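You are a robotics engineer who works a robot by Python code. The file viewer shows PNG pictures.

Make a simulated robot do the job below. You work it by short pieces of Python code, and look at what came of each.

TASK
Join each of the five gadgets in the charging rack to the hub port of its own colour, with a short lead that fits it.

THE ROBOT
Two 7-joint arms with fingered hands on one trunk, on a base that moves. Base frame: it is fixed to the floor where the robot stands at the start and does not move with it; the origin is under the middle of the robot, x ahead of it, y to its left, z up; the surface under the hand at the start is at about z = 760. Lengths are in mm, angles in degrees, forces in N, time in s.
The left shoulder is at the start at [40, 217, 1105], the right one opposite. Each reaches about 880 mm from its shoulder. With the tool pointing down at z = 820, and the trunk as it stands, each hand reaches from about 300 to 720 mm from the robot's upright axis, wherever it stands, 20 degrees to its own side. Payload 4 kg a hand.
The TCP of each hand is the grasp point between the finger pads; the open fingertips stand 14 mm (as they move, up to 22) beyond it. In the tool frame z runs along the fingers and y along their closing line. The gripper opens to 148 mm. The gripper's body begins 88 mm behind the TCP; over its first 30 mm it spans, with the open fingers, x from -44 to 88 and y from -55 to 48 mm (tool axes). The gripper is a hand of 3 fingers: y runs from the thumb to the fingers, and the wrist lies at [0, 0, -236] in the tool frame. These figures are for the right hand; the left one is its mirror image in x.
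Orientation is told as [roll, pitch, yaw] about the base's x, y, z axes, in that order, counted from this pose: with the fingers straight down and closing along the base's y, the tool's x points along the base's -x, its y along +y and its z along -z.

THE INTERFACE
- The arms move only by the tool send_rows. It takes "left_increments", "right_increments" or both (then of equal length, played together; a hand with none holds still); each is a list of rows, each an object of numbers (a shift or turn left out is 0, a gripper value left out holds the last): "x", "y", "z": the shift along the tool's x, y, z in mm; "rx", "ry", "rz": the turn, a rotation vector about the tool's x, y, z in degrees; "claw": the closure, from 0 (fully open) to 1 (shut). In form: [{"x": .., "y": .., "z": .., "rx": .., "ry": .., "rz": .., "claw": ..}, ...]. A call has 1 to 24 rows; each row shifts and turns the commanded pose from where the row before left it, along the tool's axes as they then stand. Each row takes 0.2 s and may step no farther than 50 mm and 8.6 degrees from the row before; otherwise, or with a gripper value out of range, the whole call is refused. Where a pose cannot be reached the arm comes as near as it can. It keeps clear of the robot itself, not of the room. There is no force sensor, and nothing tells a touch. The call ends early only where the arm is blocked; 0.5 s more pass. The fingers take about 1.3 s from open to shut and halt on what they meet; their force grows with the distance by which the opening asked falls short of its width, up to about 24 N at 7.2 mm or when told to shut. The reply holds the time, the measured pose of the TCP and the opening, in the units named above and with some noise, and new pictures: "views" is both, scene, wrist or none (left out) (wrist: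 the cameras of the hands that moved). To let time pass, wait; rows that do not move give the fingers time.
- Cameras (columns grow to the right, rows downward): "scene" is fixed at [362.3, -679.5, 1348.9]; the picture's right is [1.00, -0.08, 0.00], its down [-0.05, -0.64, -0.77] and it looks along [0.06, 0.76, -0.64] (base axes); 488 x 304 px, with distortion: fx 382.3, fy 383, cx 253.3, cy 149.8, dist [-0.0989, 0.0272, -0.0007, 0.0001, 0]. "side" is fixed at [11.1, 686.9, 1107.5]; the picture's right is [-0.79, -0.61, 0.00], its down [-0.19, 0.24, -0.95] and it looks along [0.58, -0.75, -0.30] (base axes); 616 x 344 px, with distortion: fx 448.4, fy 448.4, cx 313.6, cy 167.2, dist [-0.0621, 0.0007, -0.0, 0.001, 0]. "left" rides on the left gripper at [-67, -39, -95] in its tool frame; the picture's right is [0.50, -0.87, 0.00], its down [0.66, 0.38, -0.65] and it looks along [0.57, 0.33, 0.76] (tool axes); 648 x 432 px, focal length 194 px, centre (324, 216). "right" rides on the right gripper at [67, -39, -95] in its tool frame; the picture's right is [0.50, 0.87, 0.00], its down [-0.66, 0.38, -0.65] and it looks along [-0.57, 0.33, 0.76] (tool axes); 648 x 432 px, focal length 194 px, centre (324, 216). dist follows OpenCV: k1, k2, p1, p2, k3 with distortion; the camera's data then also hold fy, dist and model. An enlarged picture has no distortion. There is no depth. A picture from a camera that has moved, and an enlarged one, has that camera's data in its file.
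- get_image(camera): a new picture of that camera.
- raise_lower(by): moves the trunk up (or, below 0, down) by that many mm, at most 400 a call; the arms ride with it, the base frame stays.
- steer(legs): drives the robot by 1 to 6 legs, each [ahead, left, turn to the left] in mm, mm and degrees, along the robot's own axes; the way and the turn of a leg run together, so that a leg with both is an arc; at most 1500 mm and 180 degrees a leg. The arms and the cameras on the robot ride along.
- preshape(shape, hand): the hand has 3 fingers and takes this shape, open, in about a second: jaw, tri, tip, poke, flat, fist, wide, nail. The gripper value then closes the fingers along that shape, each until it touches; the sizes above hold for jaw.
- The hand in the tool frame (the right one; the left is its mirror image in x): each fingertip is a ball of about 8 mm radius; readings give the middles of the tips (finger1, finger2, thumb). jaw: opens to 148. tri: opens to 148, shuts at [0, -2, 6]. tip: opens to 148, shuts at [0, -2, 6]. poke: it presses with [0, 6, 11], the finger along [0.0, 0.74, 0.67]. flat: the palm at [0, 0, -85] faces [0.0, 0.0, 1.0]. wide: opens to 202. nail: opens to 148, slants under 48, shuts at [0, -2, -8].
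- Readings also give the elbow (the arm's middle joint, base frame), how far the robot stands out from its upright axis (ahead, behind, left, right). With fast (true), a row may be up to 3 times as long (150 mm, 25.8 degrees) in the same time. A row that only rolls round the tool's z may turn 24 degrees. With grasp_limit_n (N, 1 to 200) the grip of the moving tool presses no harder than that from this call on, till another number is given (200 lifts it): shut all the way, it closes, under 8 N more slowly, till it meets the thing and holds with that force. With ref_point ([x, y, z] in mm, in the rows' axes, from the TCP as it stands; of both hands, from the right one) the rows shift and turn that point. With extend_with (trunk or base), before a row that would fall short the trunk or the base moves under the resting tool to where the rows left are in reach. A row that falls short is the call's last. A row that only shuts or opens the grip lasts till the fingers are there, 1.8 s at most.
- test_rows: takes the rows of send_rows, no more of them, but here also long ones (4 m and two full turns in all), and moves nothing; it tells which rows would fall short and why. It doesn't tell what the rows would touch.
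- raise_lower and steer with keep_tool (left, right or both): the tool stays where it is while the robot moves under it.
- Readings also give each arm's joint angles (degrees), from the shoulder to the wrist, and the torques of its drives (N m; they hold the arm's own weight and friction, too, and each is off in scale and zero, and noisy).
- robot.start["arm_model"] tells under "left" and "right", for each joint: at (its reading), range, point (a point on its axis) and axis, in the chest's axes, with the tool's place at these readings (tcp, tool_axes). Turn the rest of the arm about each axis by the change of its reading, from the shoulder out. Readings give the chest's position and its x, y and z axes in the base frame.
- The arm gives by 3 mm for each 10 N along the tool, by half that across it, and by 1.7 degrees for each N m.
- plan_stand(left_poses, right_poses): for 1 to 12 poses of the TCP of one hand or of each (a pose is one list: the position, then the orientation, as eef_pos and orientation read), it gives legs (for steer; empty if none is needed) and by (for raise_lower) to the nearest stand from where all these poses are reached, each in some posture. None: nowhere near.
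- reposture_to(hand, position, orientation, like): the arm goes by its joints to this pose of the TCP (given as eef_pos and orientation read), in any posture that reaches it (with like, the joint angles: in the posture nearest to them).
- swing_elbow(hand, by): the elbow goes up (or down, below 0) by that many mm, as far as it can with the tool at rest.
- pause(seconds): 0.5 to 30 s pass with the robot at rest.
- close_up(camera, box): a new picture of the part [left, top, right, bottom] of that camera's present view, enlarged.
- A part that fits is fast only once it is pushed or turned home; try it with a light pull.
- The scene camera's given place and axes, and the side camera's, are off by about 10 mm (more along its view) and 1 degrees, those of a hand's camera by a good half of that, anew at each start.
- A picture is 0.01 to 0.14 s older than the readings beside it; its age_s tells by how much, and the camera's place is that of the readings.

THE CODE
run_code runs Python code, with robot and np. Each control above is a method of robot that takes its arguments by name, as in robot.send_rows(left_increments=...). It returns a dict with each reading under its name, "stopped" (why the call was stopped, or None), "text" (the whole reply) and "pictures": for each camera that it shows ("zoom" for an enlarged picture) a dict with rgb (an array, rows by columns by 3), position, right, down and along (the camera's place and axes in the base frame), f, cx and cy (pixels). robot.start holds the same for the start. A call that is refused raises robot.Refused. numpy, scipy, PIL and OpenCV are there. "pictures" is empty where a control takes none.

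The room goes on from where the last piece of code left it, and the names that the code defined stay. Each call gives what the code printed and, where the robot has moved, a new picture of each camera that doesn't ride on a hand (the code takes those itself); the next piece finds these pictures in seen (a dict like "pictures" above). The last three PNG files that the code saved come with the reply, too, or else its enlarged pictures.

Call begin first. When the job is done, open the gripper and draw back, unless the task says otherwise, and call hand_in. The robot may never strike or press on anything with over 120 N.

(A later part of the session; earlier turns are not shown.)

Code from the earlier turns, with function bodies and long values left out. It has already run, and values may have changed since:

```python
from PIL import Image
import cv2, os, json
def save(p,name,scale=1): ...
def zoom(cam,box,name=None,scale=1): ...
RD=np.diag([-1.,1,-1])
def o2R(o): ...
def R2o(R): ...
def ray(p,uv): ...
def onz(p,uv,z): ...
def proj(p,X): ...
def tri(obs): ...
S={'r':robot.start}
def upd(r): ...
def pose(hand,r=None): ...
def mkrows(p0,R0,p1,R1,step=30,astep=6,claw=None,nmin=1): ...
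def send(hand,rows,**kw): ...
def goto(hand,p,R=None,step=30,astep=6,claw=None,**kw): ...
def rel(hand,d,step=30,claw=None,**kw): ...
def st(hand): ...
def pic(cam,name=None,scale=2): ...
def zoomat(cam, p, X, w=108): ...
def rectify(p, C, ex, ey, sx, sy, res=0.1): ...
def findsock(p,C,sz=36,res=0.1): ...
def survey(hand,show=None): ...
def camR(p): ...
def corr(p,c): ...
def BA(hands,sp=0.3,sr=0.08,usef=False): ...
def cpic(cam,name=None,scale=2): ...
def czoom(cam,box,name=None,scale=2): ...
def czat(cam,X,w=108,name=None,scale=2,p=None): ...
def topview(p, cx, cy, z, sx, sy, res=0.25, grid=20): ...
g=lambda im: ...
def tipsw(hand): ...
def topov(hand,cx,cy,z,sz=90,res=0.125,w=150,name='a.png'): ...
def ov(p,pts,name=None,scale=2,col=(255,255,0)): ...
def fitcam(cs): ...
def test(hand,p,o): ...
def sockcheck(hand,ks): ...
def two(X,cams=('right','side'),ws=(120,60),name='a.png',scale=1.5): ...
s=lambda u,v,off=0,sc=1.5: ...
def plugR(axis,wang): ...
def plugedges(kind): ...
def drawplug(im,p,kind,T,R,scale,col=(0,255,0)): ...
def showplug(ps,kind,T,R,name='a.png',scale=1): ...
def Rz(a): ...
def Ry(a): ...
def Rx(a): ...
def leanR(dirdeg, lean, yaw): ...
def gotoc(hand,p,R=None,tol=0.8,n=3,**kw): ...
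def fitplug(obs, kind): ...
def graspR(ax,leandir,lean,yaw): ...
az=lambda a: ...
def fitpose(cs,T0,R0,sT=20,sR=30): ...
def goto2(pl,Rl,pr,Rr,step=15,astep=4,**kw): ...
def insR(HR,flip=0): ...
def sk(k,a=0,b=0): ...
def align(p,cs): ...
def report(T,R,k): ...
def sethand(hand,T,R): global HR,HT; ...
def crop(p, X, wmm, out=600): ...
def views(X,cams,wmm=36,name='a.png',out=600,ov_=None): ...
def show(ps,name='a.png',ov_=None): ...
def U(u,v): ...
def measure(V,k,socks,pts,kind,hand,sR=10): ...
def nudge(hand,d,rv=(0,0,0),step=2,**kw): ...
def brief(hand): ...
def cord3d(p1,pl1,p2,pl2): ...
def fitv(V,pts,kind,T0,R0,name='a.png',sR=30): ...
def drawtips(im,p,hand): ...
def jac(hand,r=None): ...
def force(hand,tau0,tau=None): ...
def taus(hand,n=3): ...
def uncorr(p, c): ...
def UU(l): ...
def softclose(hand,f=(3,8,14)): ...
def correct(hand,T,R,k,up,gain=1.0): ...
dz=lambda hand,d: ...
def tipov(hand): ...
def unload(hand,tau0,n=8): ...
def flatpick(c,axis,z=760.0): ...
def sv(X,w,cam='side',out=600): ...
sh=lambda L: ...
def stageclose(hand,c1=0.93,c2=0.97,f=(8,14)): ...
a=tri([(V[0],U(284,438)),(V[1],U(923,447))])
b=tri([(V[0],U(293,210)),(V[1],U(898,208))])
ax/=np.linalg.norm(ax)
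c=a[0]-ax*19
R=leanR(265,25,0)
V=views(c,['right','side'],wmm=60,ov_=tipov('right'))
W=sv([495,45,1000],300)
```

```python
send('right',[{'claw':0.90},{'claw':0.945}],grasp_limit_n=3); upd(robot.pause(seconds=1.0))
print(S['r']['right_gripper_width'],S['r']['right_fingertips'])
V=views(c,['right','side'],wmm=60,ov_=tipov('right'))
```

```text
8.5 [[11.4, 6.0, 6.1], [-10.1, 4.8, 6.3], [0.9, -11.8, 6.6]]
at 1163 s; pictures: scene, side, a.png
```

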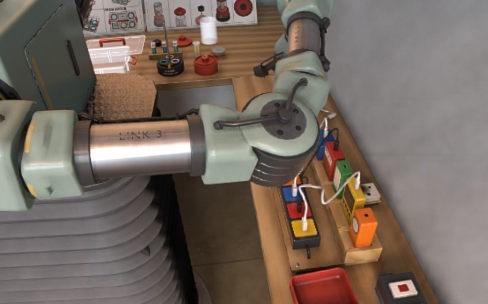

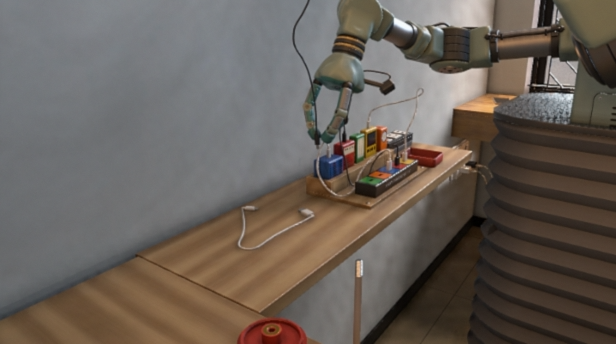

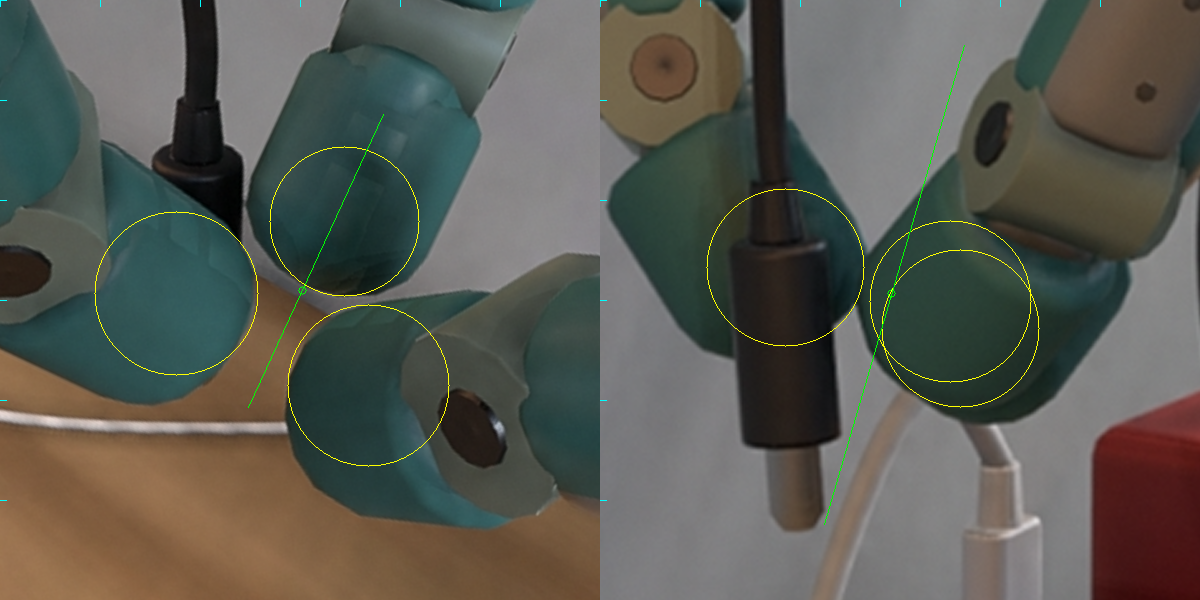

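```python
send('right',[{'claw':0.85},{'claw':0.75},{'claw':0.7}]); upd(robot.pause(seconds=3))
ims=[]
def snap():
    V=views(c,['right','side'],wmm=50,out=400,name=None) if False else views(c,['right','side'],wmm=50,out=400,name='c.png',ov_=tipov('right'))
    ims.append(np.array(Image.open('c.png'))); print(S['r']['right_gripper_width'],S['r']['right_fingertips'])
snap()
for cl in (0.82,0.86,0.885):
    send('right',[{'claw':cl}],grasp_limit_n=3); upd(robot.pause(seconds=0.7)); snap()
Image.fromarray(np.vstack([np.hstack(ims[:2]),np.hstack(ims[2:])])).save('a.png')
```

```text
43.5 [[26.0, 15.0, 5.8], [-25.2, 14.7, 5.8], [0.4, -30.0, 5.3]]
25.7 [[18.2, 11.5, 5.4], [-18.1, 10.1, 6.3], [0.3, -21.1, 6.3]]
21.1 [[16.7, 8.4, 5.8], [-16.2, 9.4, 5.8], [-0.3, -17.8, 6.5]]
15.7 [[14.5, 7.8, 6.1], [-13.8, 7.9, 5.8], [-0.2, -17.1, 5.6]]
at 1179 s; pictures: scene, side, c.png, a.png
```

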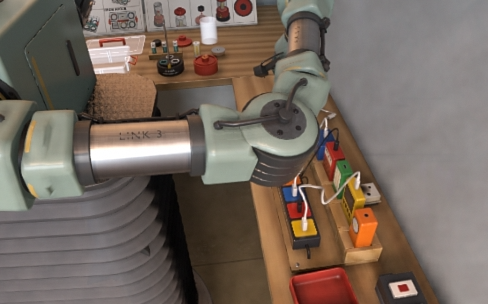

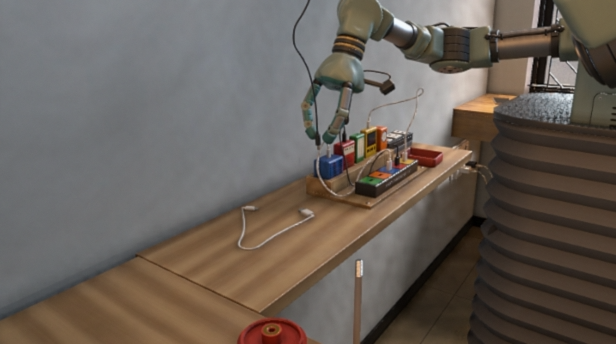

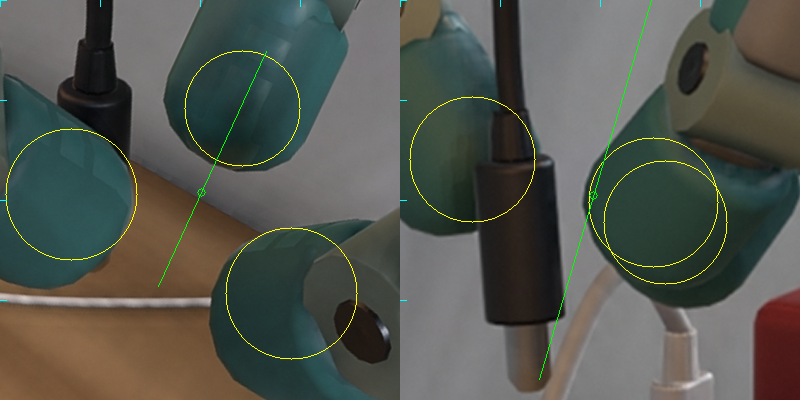

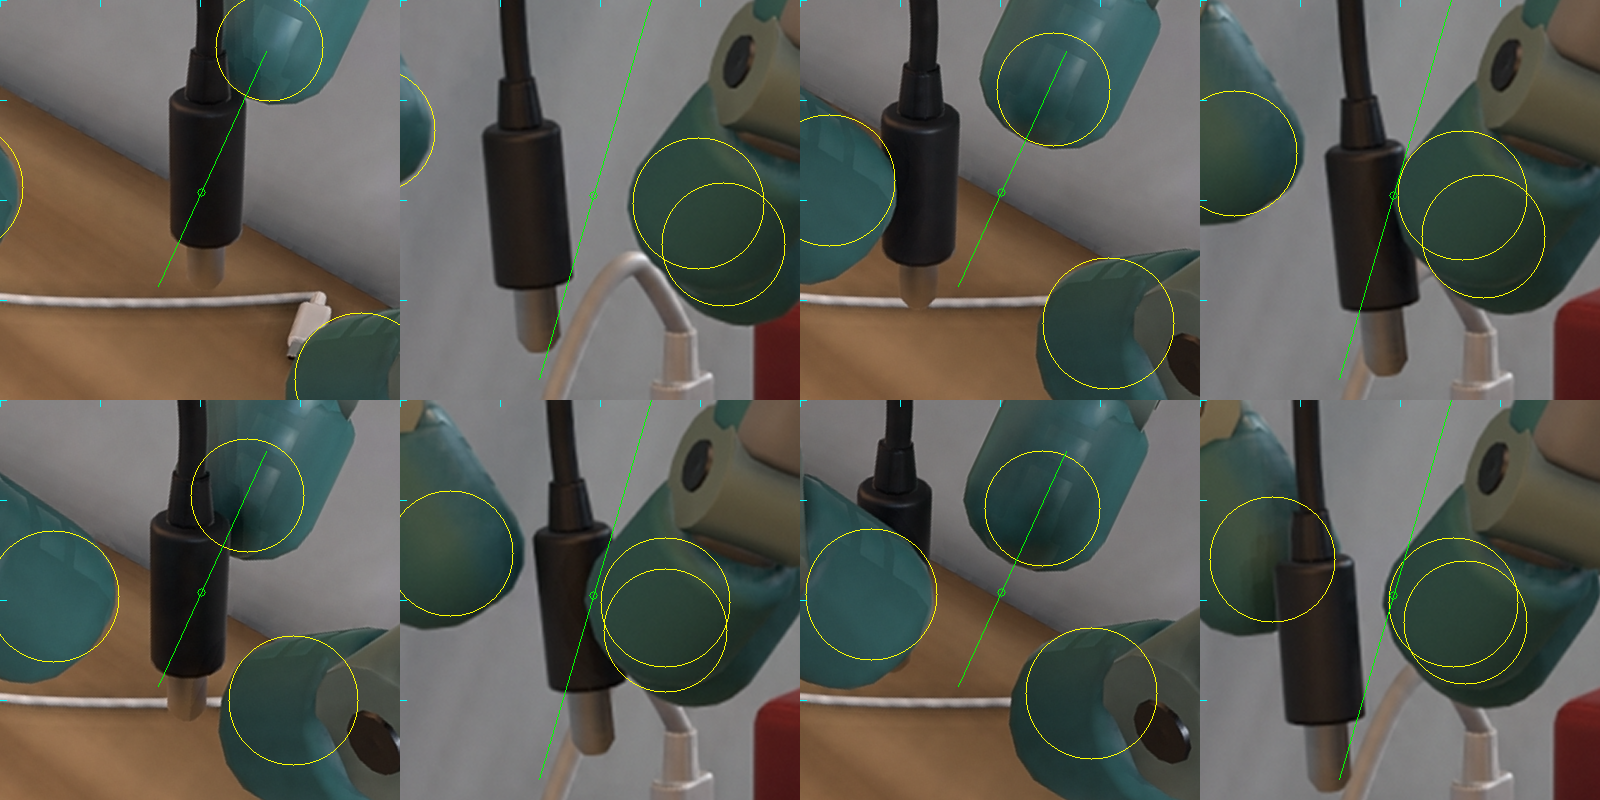

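```python
send('right',[{'claw':0.7},{'claw':0.55}])
ims=[];ts=[]
for i in range(12):
    p=cpic('right'); ims.append(crop(p,c+[0,5,0],80,260)['rgb']); ts.append(S['r'].get('time'))
    upd(robot.pause(seconds=0.5))
print(ts, S['r'].keys())
Image.fromarray(np.vstack([np.hstack(ims[:6]),np.hstack(ims[6:])])).save('a.png')
```

```text
[None, None, None, None, None, None, None, None, None, None, None, None] dict_keys(['stopped', 'text', 'time_s', 'left_eef_pos', 'left_orientation', 'left_gripper_width', 'left_shape', 'left_fingertips', 'left_joint angles', 'left_joint torques', 'left_elbow', 'right_eef_pos', 'right_orientation', 'right_gripper_width', 'right_shape', 'right_fingertips', 'right_joint angles', 'right_joint torques', 'right_elbow', 'trunk travel left (down, up)', 'robot x, y, heading', 'stands out', 'chest position', 'chest axes', 'pictures'])
at 1191 s; pictures: scene, side, a.png
```

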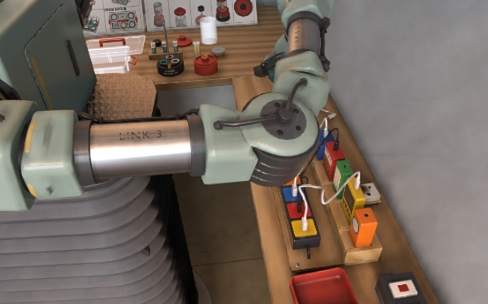

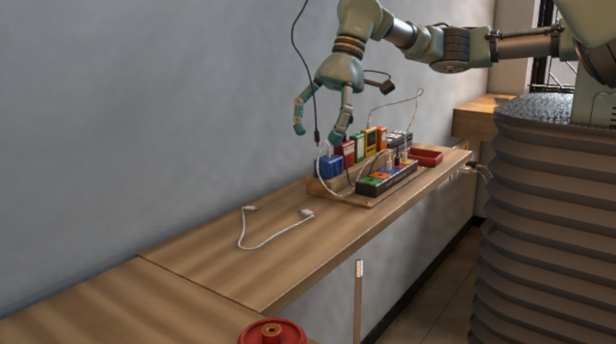

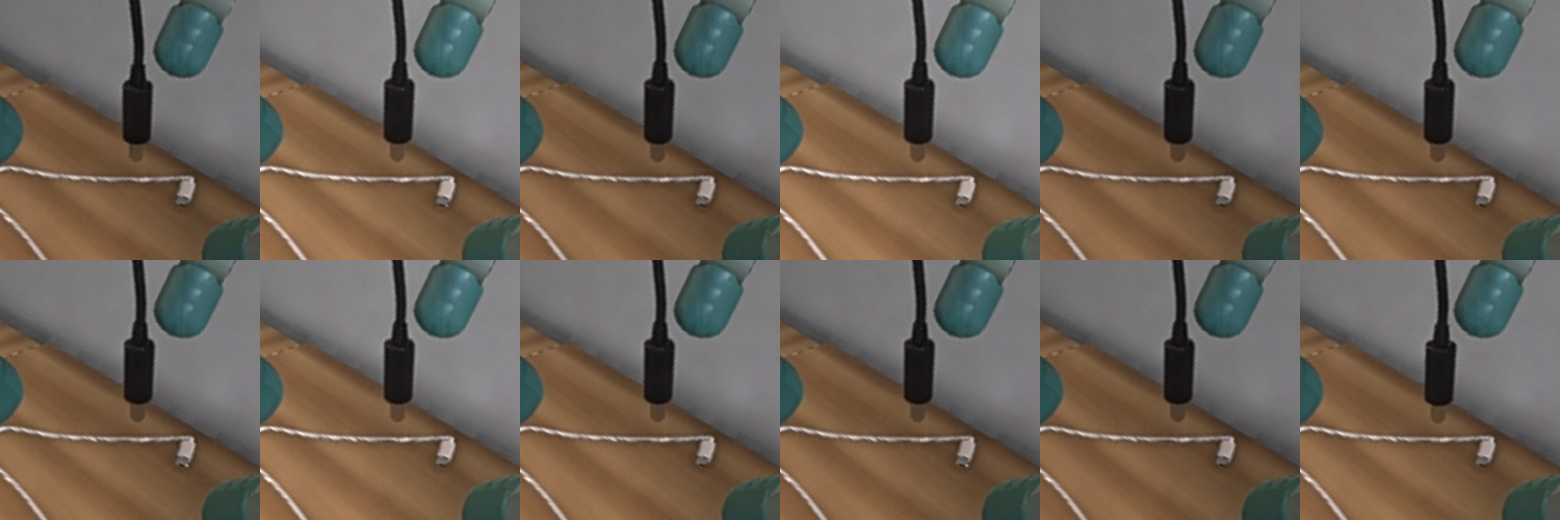

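```python
print(pose('left')[0],S['r']['left_orientation'],pose('right')[0],S['r']['chest position'])
V=views(c,['right','side'],wmm=70,ov_=tipov('right'))
W=sv([500,45,1000],120); 
p=cpic('right'); 
show([W],'b.png'); Image.fromarray(cv2.resize(p['rgb'],None,fx=2,fy=2,interpolation=cv2.INTER_CUBIC)).save('c.png')
```

```text
[ 441.2   54.8 1240.9] [-0.3, -0.1, -58.0] [497.3  34.1 917.2] [4.6, -150.1, 1105.2]
at 1191 s; pictures: a.png, b.png, c.png
```

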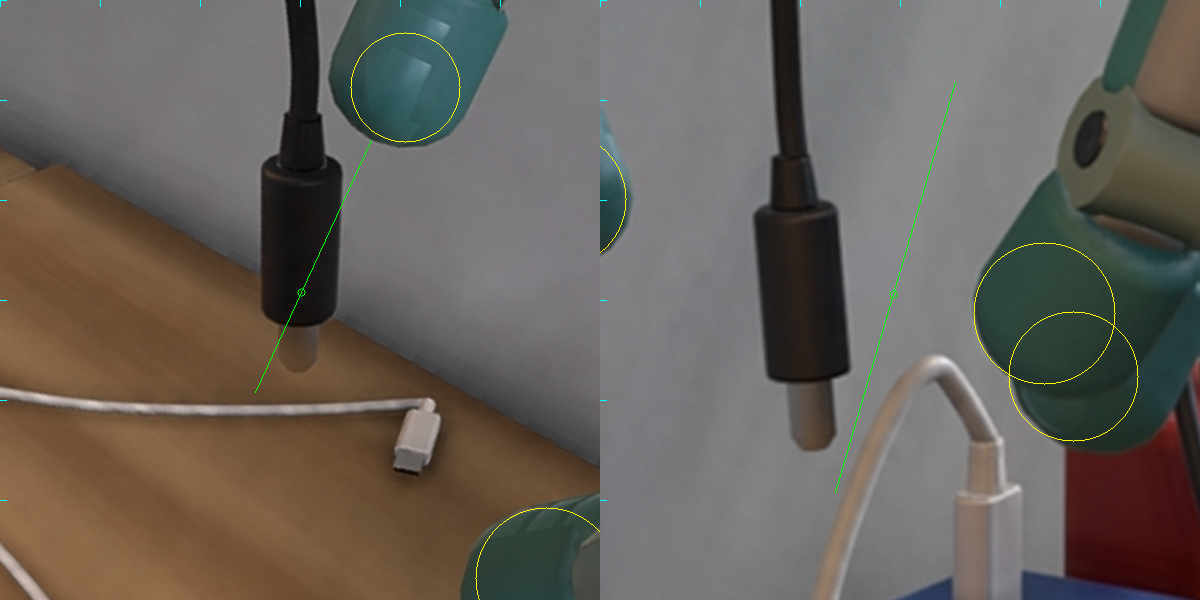

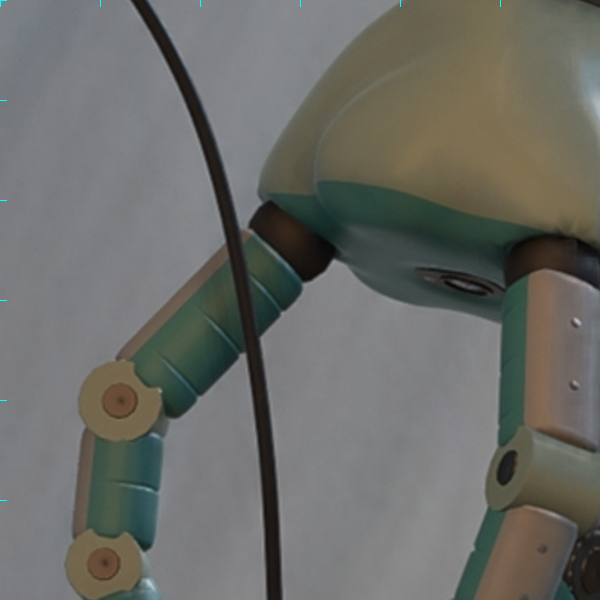

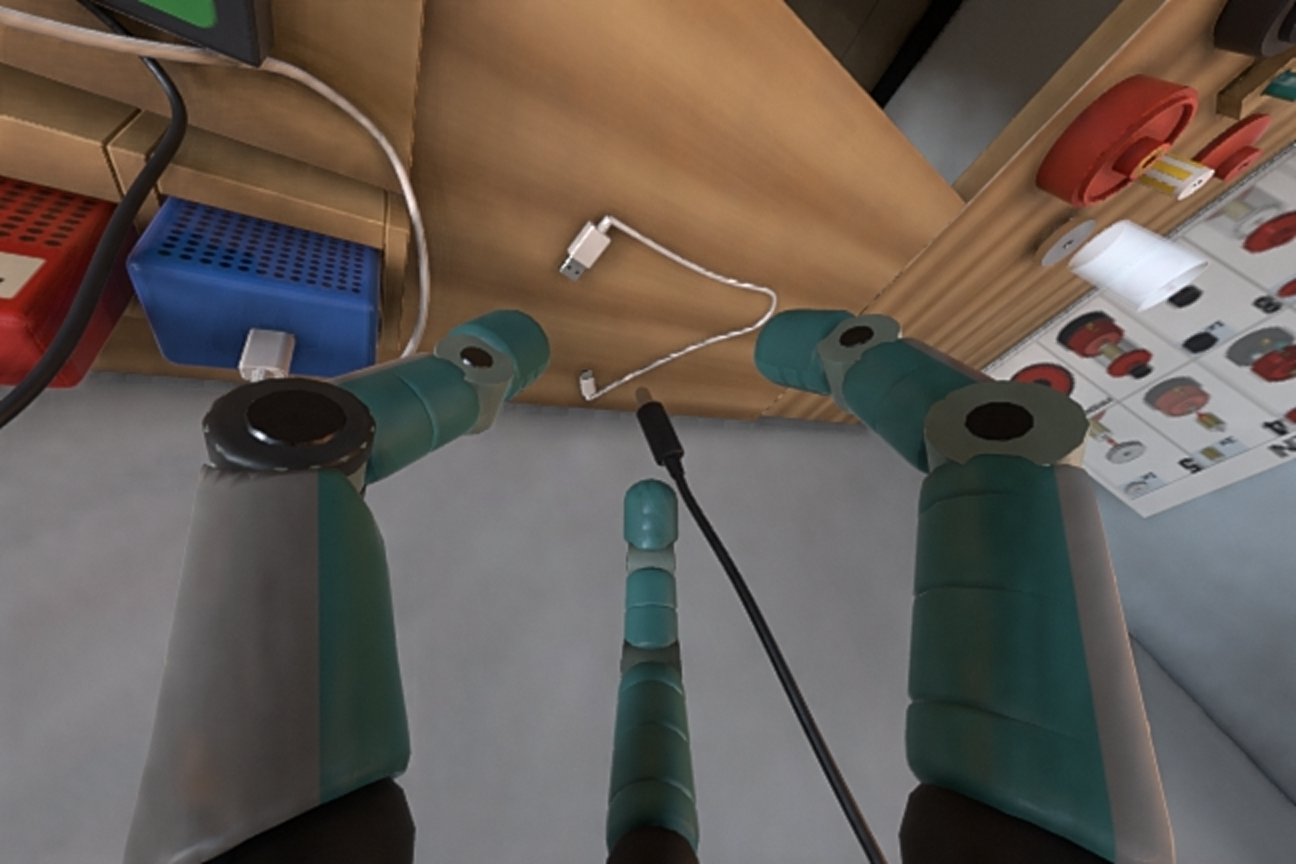

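```python
def barrelxy(p,c0=c,w=90,out=300):
    q=crop(p,c0,w,out); g=q['rgb'].astype(int).max(2)
    m=(g<62).astype(np.uint8); m=cv2.morphologyEx(m,cv2.MORPH_OPEN,np.ones((17,17),np.uint8))
    n,l,st,ce=cv2.connectedComponentsWithStats(m)
    if n<2: return q,None
    i=1+np.argmin(np.linalg.norm(ce[1:]-out/2,axis=1)); return q,(ce[i]-out/2)*w/out
ims=[]
def track(n,rows=None):
    for i in range(n):
        if rows: send('right',rows)
        p=cpic('right'); q,xy=barrelxy(p); ims.append(q['rgb']); print('%.2f'%S['r']['time_s'],xy,pose('left')[0])
track(2)
track(1,[{'claw':0.62}]); track(4,[{}]); track(1,[{'claw':0.55}]); track(4,[{}])
Image.fromarray(np.vstack([np.hstack(ims[:6]),np.hstack(ims[6:12])])).save('a.png')
```

```text
1190.90 [-0.13 -7.35] [ 441.2   54.8 1240.9]
1190.90 [-0.15 -7.35] [ 441.2   54.8 1240.9]
1191.90 [ 0.26 -7.3 ] [ 441.3   54.9 1240.9]
1192.30 [ 0.44 -7.59] [ 441.3   54.9 1240.9]
1192.60 [ 0.6  -7.41] [ 441.2   54.8 1240.9]
1192.90 [ 0.63 -7.36] [ 441.3   54.8 1240.9]
1193.20 [ 0.64 -7.37] [ 441.2   54.8 1240.9]
1194.00 [ 0.64 -7.37] [ 441.3   54.8 1240.9]
1194.30 [ 0.64 -7.36] [ 441.3   54.8 1240.9]
1194.60 [ 0.64 -7.36] [ 441.3   54.8 1240.9]
1194.90 [ 0.66 -7.32] [ 441.3   54.8 1240.9]
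1195.20 [ 0.64 -7.37] [ 441.3   54.8 1240.9]
at 1195 s; pictures: scene, side, a.png
```

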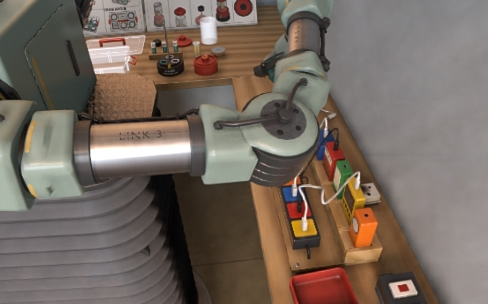

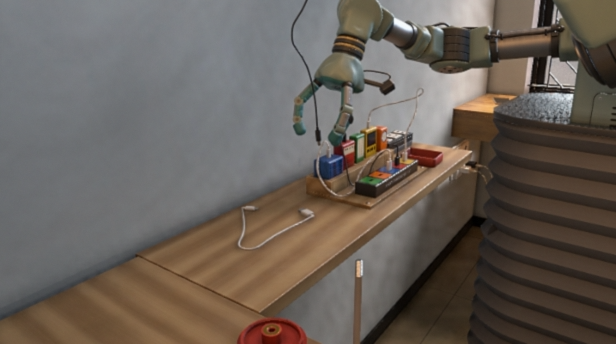

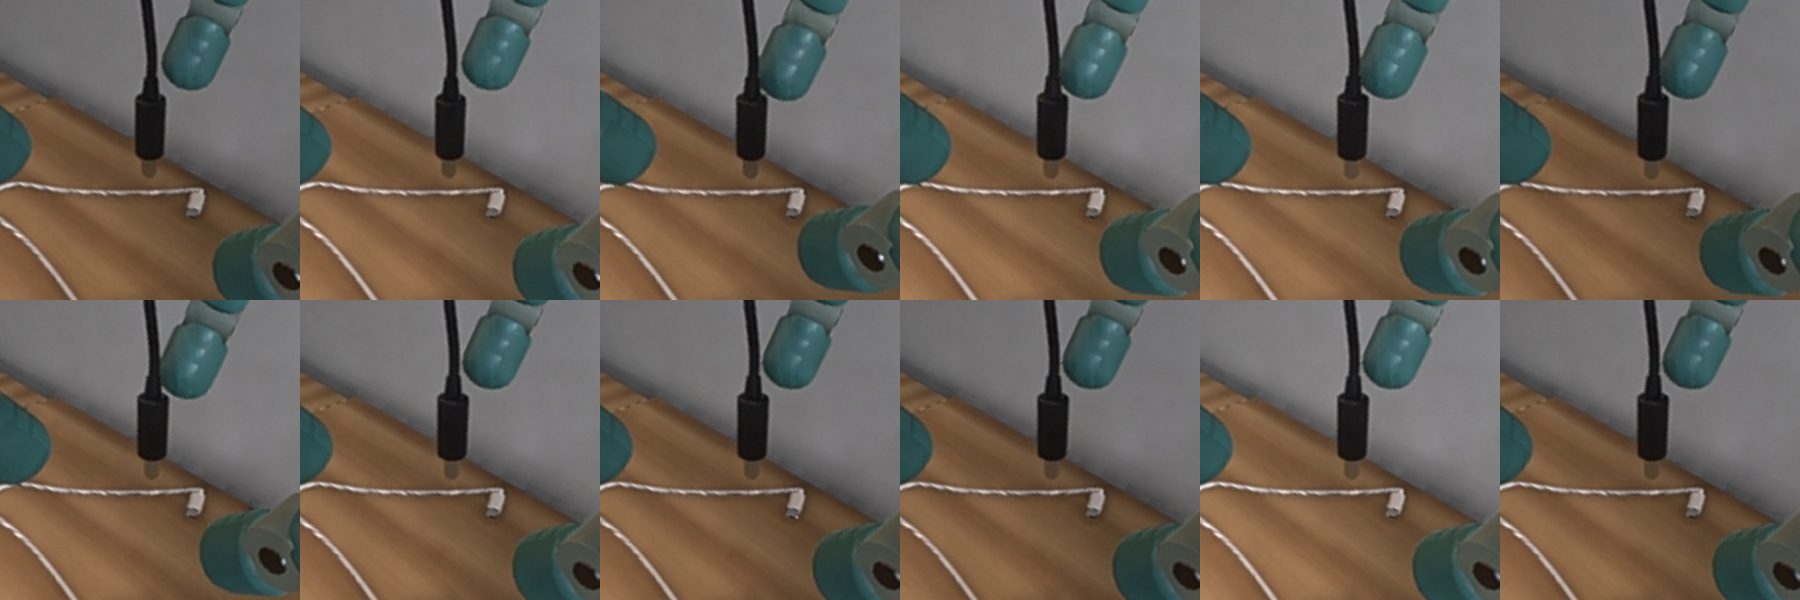

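```python
a=tri([(V[0],U(298,367)),(V[1],U(814,447))]); b=tri([(V[0],U(302,165)),(V[1],U(795,210))]); print(a,b)
ax=(a[0]-b[0]); ax/=np.linalg.norm(ax); c=a[0]-ax*18.5; print(c,ax)
R=leanR(265,23,0)
gotoc('right',c-6*R[:,2],R,step=2,astep=0.5,tol=0.6); print(tipsw('right').mean(0))
upd(robot.pause(seconds=1))
ims=[]
def track(n,rows=None,**kw):
    for i in range(n):
        if rows: send('right',rows,**kw)
        p=cpic('right'); q,xy=barrelxy(p,c); ims.append(q['rgb']); print('%.2f'%S['r']['time_s'],xy,S['r']['right_gripper_width'])
track(2,[{}])
for cl in (0.65,0.72,0.78,0.82,0.85):
    track(1,[{'claw':cl}],grasp_limit_n=3); track(1,[{}])
Image.fromarray(np.vstack([np.hstack(ims[:6]),np.hstack(ims[6:12])])).save('b.png')
V=views(c,['right','side'],wmm=60,ov_=tipov('right'))
```

```text
(array([503.46,  43.78, 893.71]), array([0.32, 0.32])) (array([505.3 ,  45.18, 922.43]), array([0.03, 0.03]))
[504.64  44.68 912.15] [-0.06 -0.05 -1.  ]
[505.48  43.45 912.24]
1199.80 [ 0.81 -0.38] 66.1
1200.30 [ 0.78 -0.42] 66.1
1201.40 [ 0.85 -0.54] 51.4
1201.80 [0.95 0.1 ] 51.2
1202.70 [ 0.92 -0.98] 41.1
1203.00 [ 1.13 -2.61] 42.4
1204.20 [ 1.62 -2.84] 32.9
1204.80 [ 1.5  -2.62] 33.2
1206.20 [ 1.6 -2.5] 27.4
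1206.50 [ 1.44 -1.62] 27.9
1207.40 [ 1.85 -2.71] 24.7
1207.70 [ 1.66 -2.54] 21.5
at 1208 s; pictures: scene, side, b.png, a.png
```

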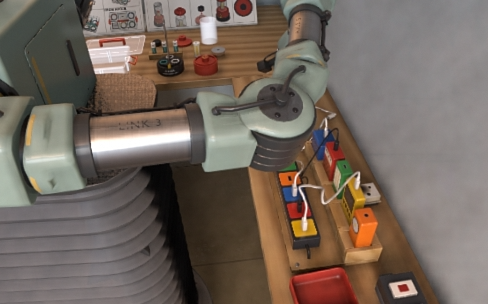

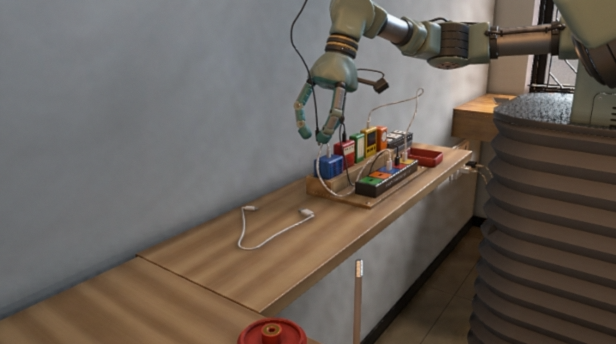

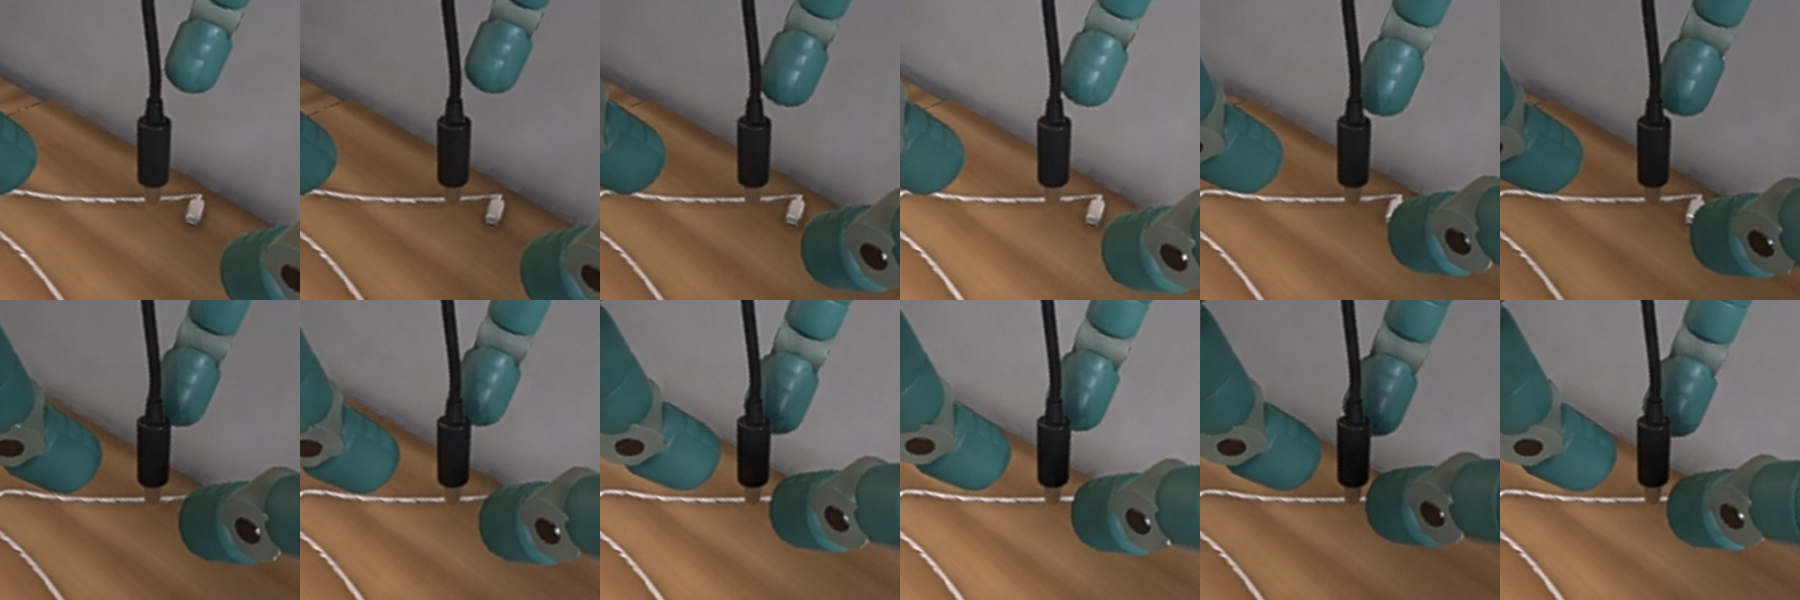

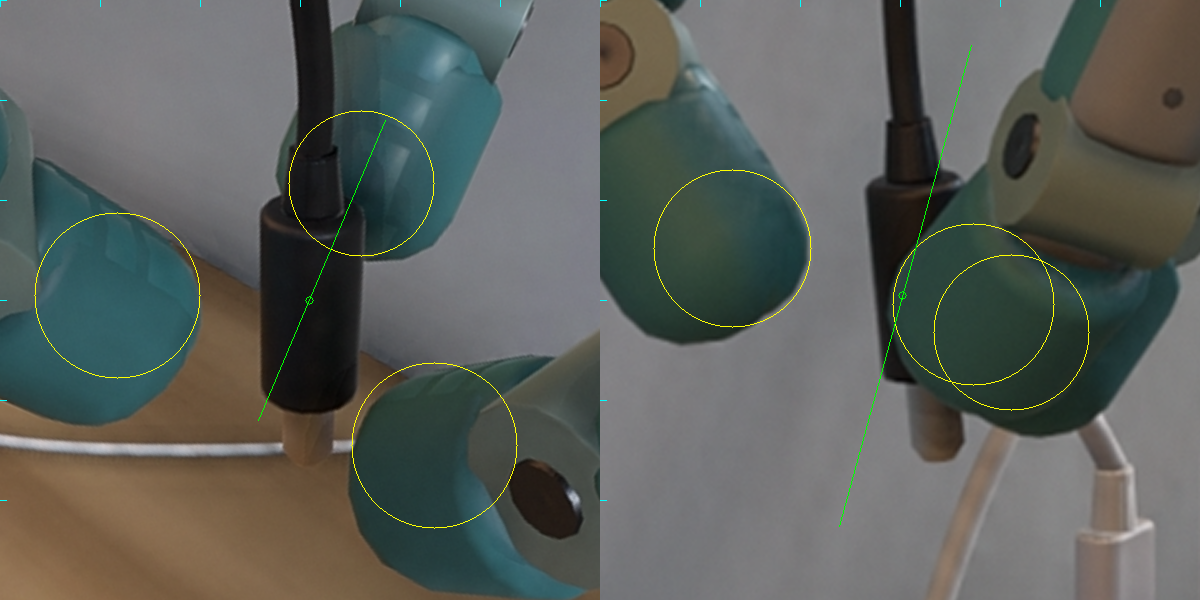

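```python
send('right',[dz('right',[-1.0,-1.3,0.5]),dz('right',[-0.8,-1.2,0.5]),{}]); upd(robot.pause(seconds=1.5))
print(tipsw('right').mean(0))
V=views(c,['right','side'],wmm=60,ov_=tipov('right'))
```

```text
[503.25  42.03 912.73]
at 1210 s; pictures: scene, side, a.png
```

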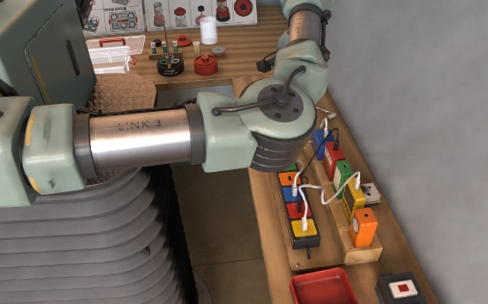

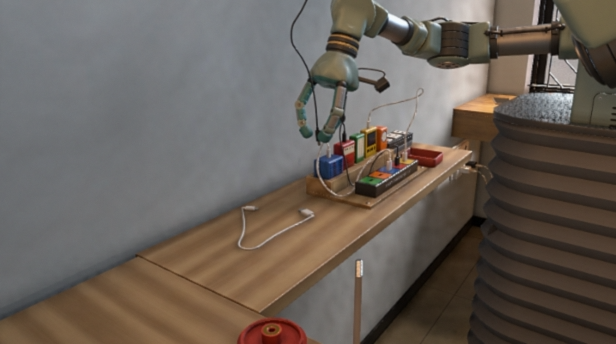

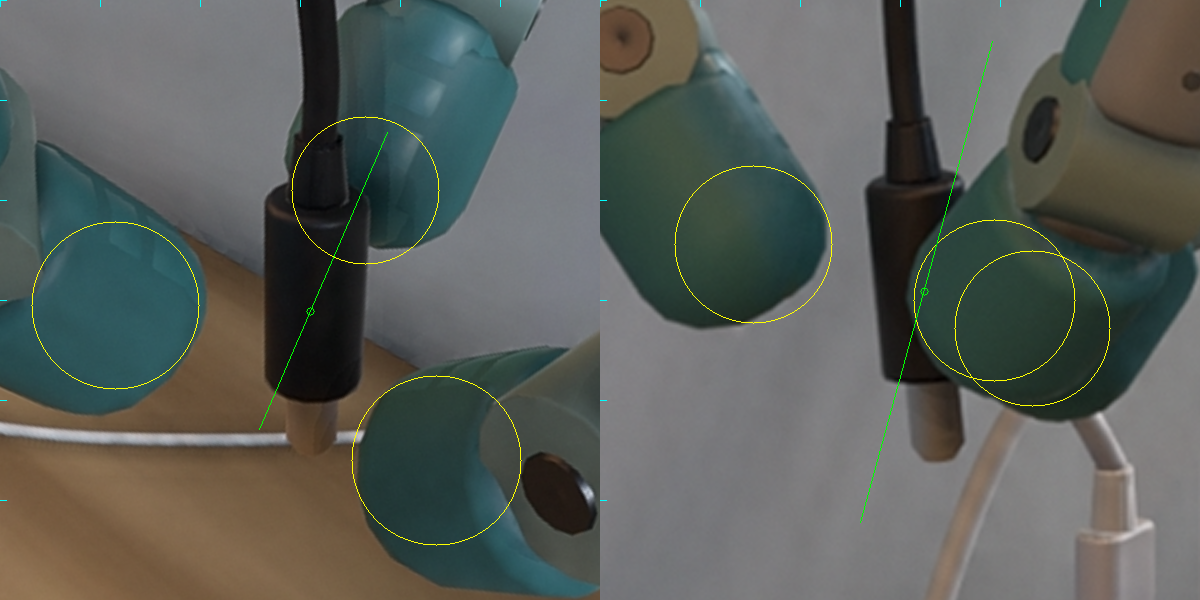

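```python
send('right',[{'claw':0.94}],grasp_limit_n=3); upd(robot.pause(seconds=1.0))
print(S['r']['right_gripper_width'],S['r']['right_fingertips'])
V=views(c,['right','side'],wmm=60,ov_=tipov('right'))
```

```text
9.5 [[10.3, 6.2, 4.3], [-9.4, 4.6, 5.0], [-0.1, -10.7, 5.1]]
at 1213 s; pictures: scene, side, a.png
```

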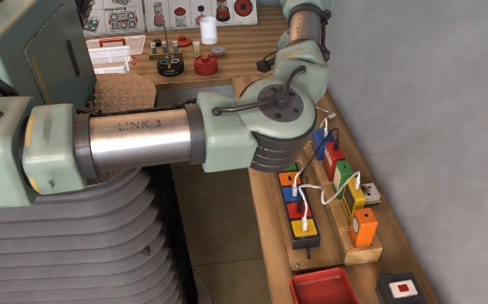

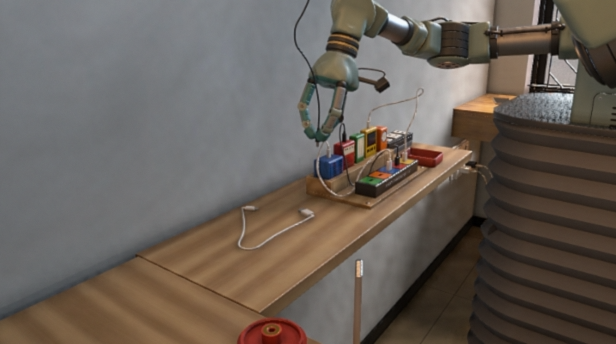

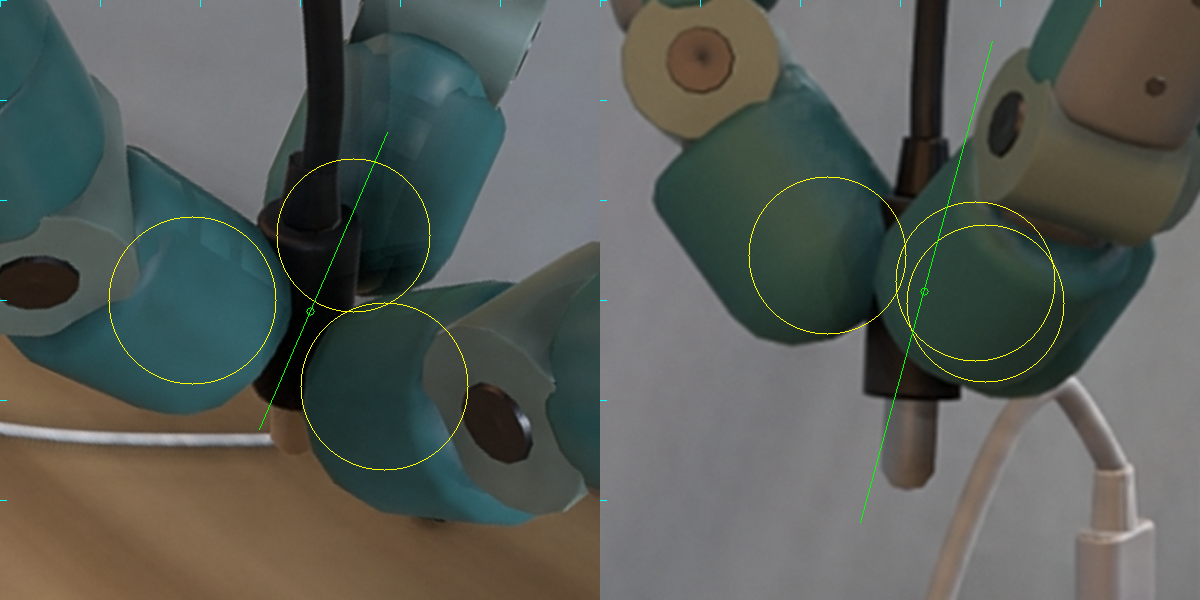

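```python
send('right',[{'claw':0.97},{}],grasp_limit_n=5); print(S['r']['right_gripper_width'],S['r']['right_fingertips'])
send('right',[{},{}],grasp_limit_n=8); print(S['r']['right_gripper_width'],S['r']['right_fingertips'])
V=views(c,['right','side'],wmm=50,ov_=tipov('right'))
```

```text
6.2 [[7.4, 5.4, 4.6], [-8.4, 4.4, 4.9], [0.6, -7.5, 4.5]]
6.7 [[7.9, 4.3, 4.7], [-7.8, 4.0, 4.7], [-0.7, -8.2, 3.2]]
at 1215 s; pictures: scene, side, a.png
```

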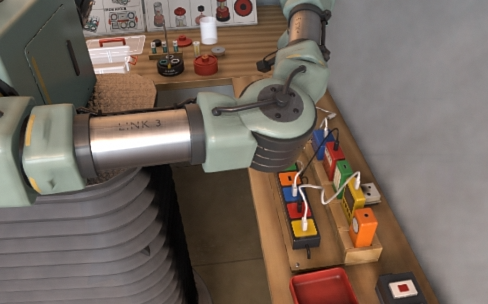

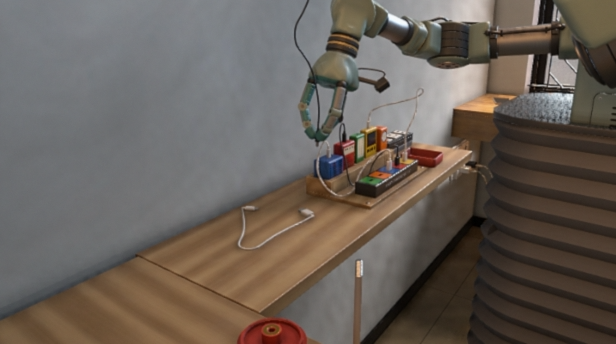

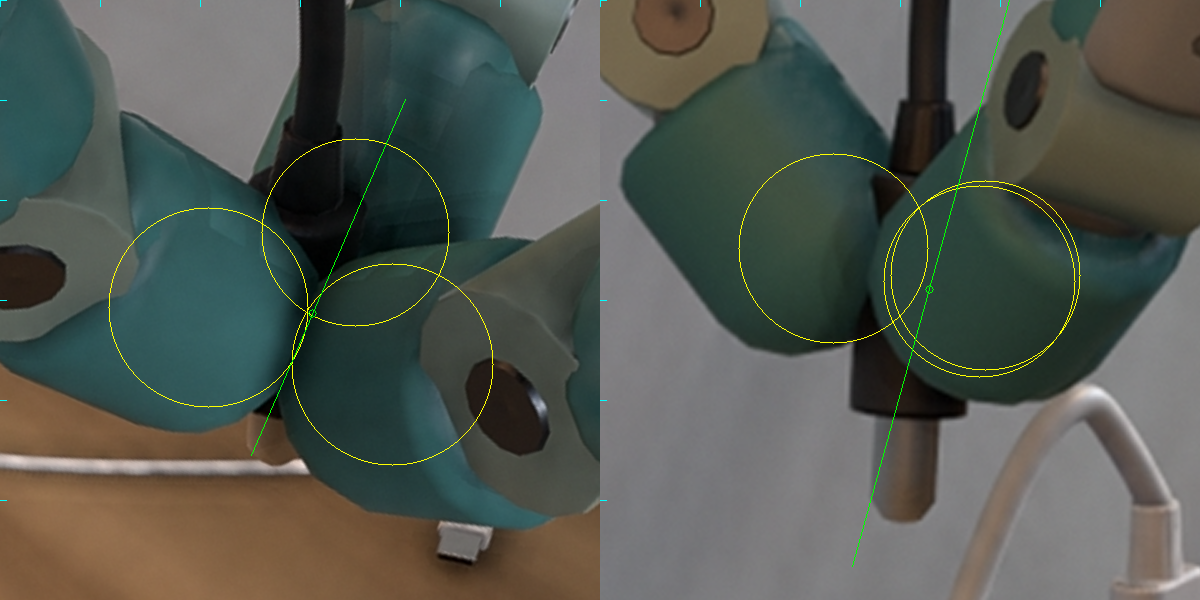

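```python
T,Rr=fitv(V,[(902,520,(0,0,0)),(908,410,(0,0,-8.6)),(926,103,(0,0,-34.6)),(313,128,(0,0,-34.6))],'B',c+[0,0,-19],plugR([0,0.2,-1],90),name='b.png')
sethand('right',T,Rr)
goto2([420,100,1150],Rz(-62)@RD,[510,0,985],leanR(265,12,12),step=12,astep=3)
goto2([400,130,1040],Rz(-66)@RD,[515,-45,1070],Rz(25)@RD,step=12,astep=3)
print(pose('left')[0],pose('right')[0],S['r']['right_fingertips'],S['r']['left_gripper_width'])
W=sv([480,40,1020],420); show([W],'a.png')
```

```text
res mm [ 0.04 -0.36 -0.04  0.18 -0.28 -0.3  -0.16  0.51]
tip [499.76  50.7  895.63] axis [-0.12  0.23 -0.96] width az 89.8
in hand [ 4.56  1.4  24.92] axis [ 0.15 -0.16  0.98] width az 89.7
[ 398.4  129.6 1038.2] [ 515.3  -43.1 1072.3] [[7.9, 4.3, 4.7], [-8.2, 4.4, 4.8], [0.2, -6.9, 3.5]] 16.4
at 1221 s; pictures: scene, side, b.png, a.png
```

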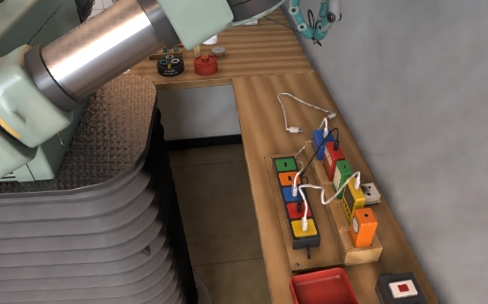

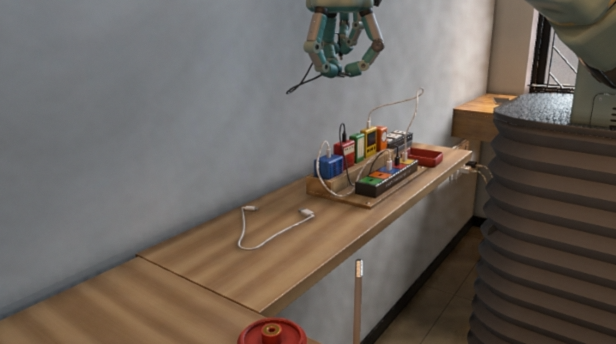

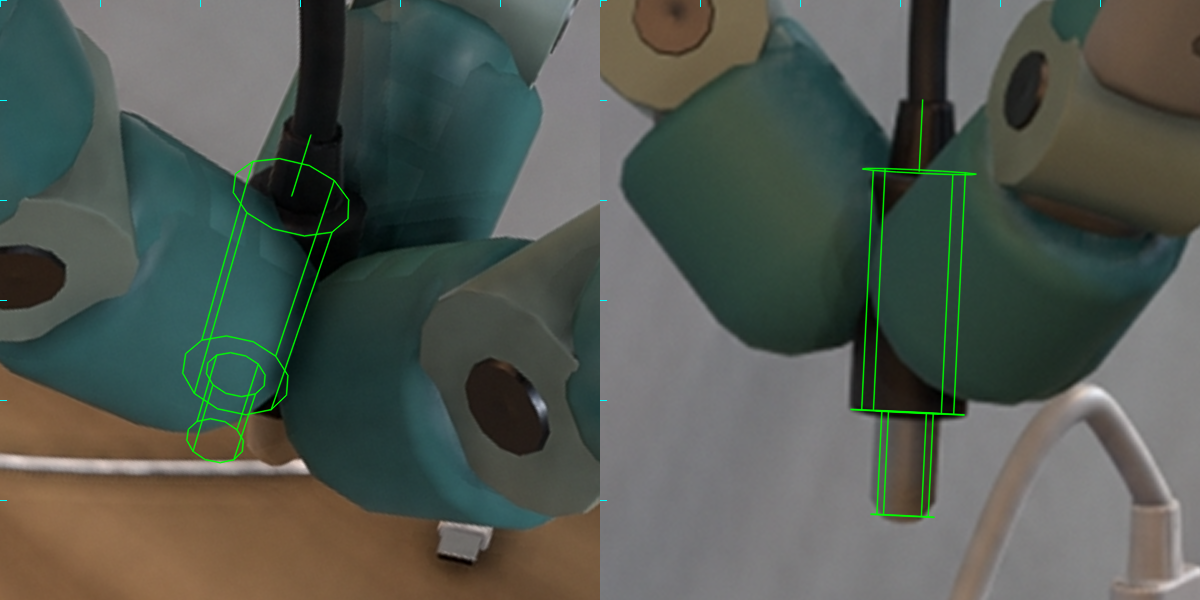

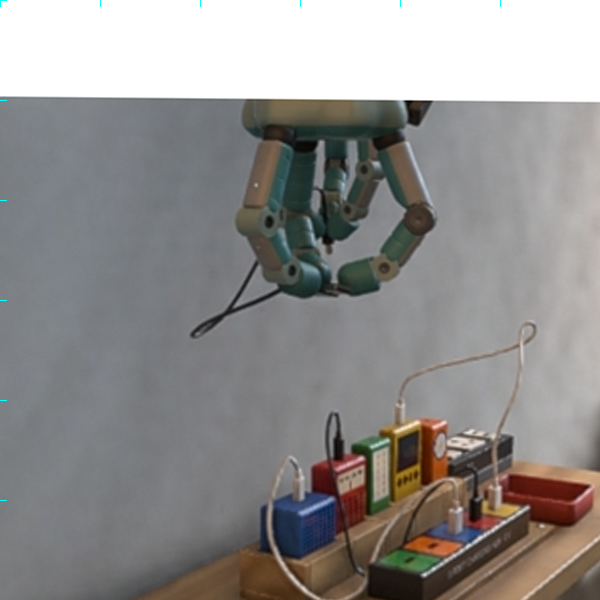

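```python
goto2([400,100,950],Rz(-70)@RD,[510,-25,1160],Rz(20)@RD,step=12,astep=3)
goto('left',[425,95,905],step=10)
print(pose('left')[0],pose('right')[0],S['r']['right_fingertips'],S['r']['left_gripper_width'])
W=sv([480,40,980],420); 
V=views(pose('right')[0],['right'],wmm=60,name='b.png',ov_=tipov('right'))
show([W]+V,'a.png')
```

```text
[423.4  95.4 905.1] [ 510.2  -27.4 1144. ] [[8.2, 5.3, 4.0], [-7.4, 5.0, 5.1], [0.2, -6.9, 3.5]] 17.1
at 1225 s; pictures: scene, side, b.png, a.png
```

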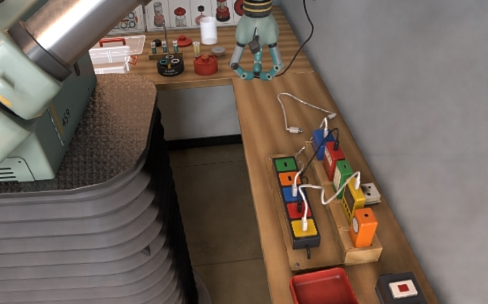

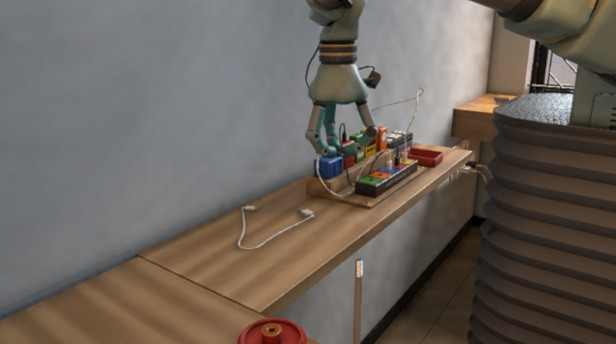

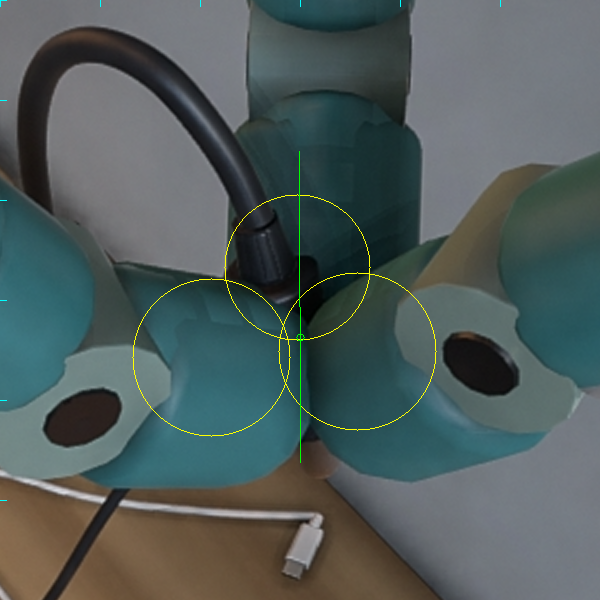

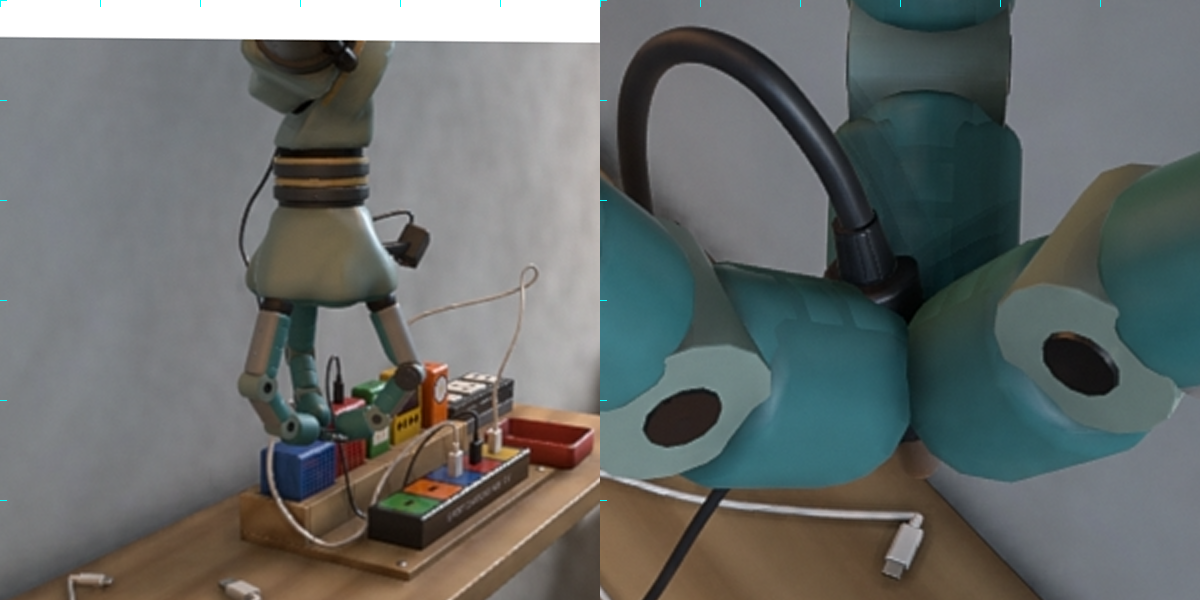

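```python
goto2([430,120,895],None,[510,8,1148],None,step=8)
print(pose('left')[0],pose('right')[0],S['r']['right_joint angles'])
send('left',[{'claw':0.8},{'claw':0.6},{'claw':0.4}]); upd(robot.pause(seconds=3))
goto('left',[390,150,905],step=15); upd(robot.pause(seconds=3))
W=sv([490,45,900],260); 
V=views([500,40,850],['left','scene'],wmm=160,name='b.png')
show([W]+V,'a.png')
```

```text
[424.4 100.2 903. ] [ 510.7  -27.  1143.7] [122.4, -20.3, -96.2, 27.3, -113.2, 138.9, 66.6]
at 1237 s; pictures: scene, side, b.png, a.png
```

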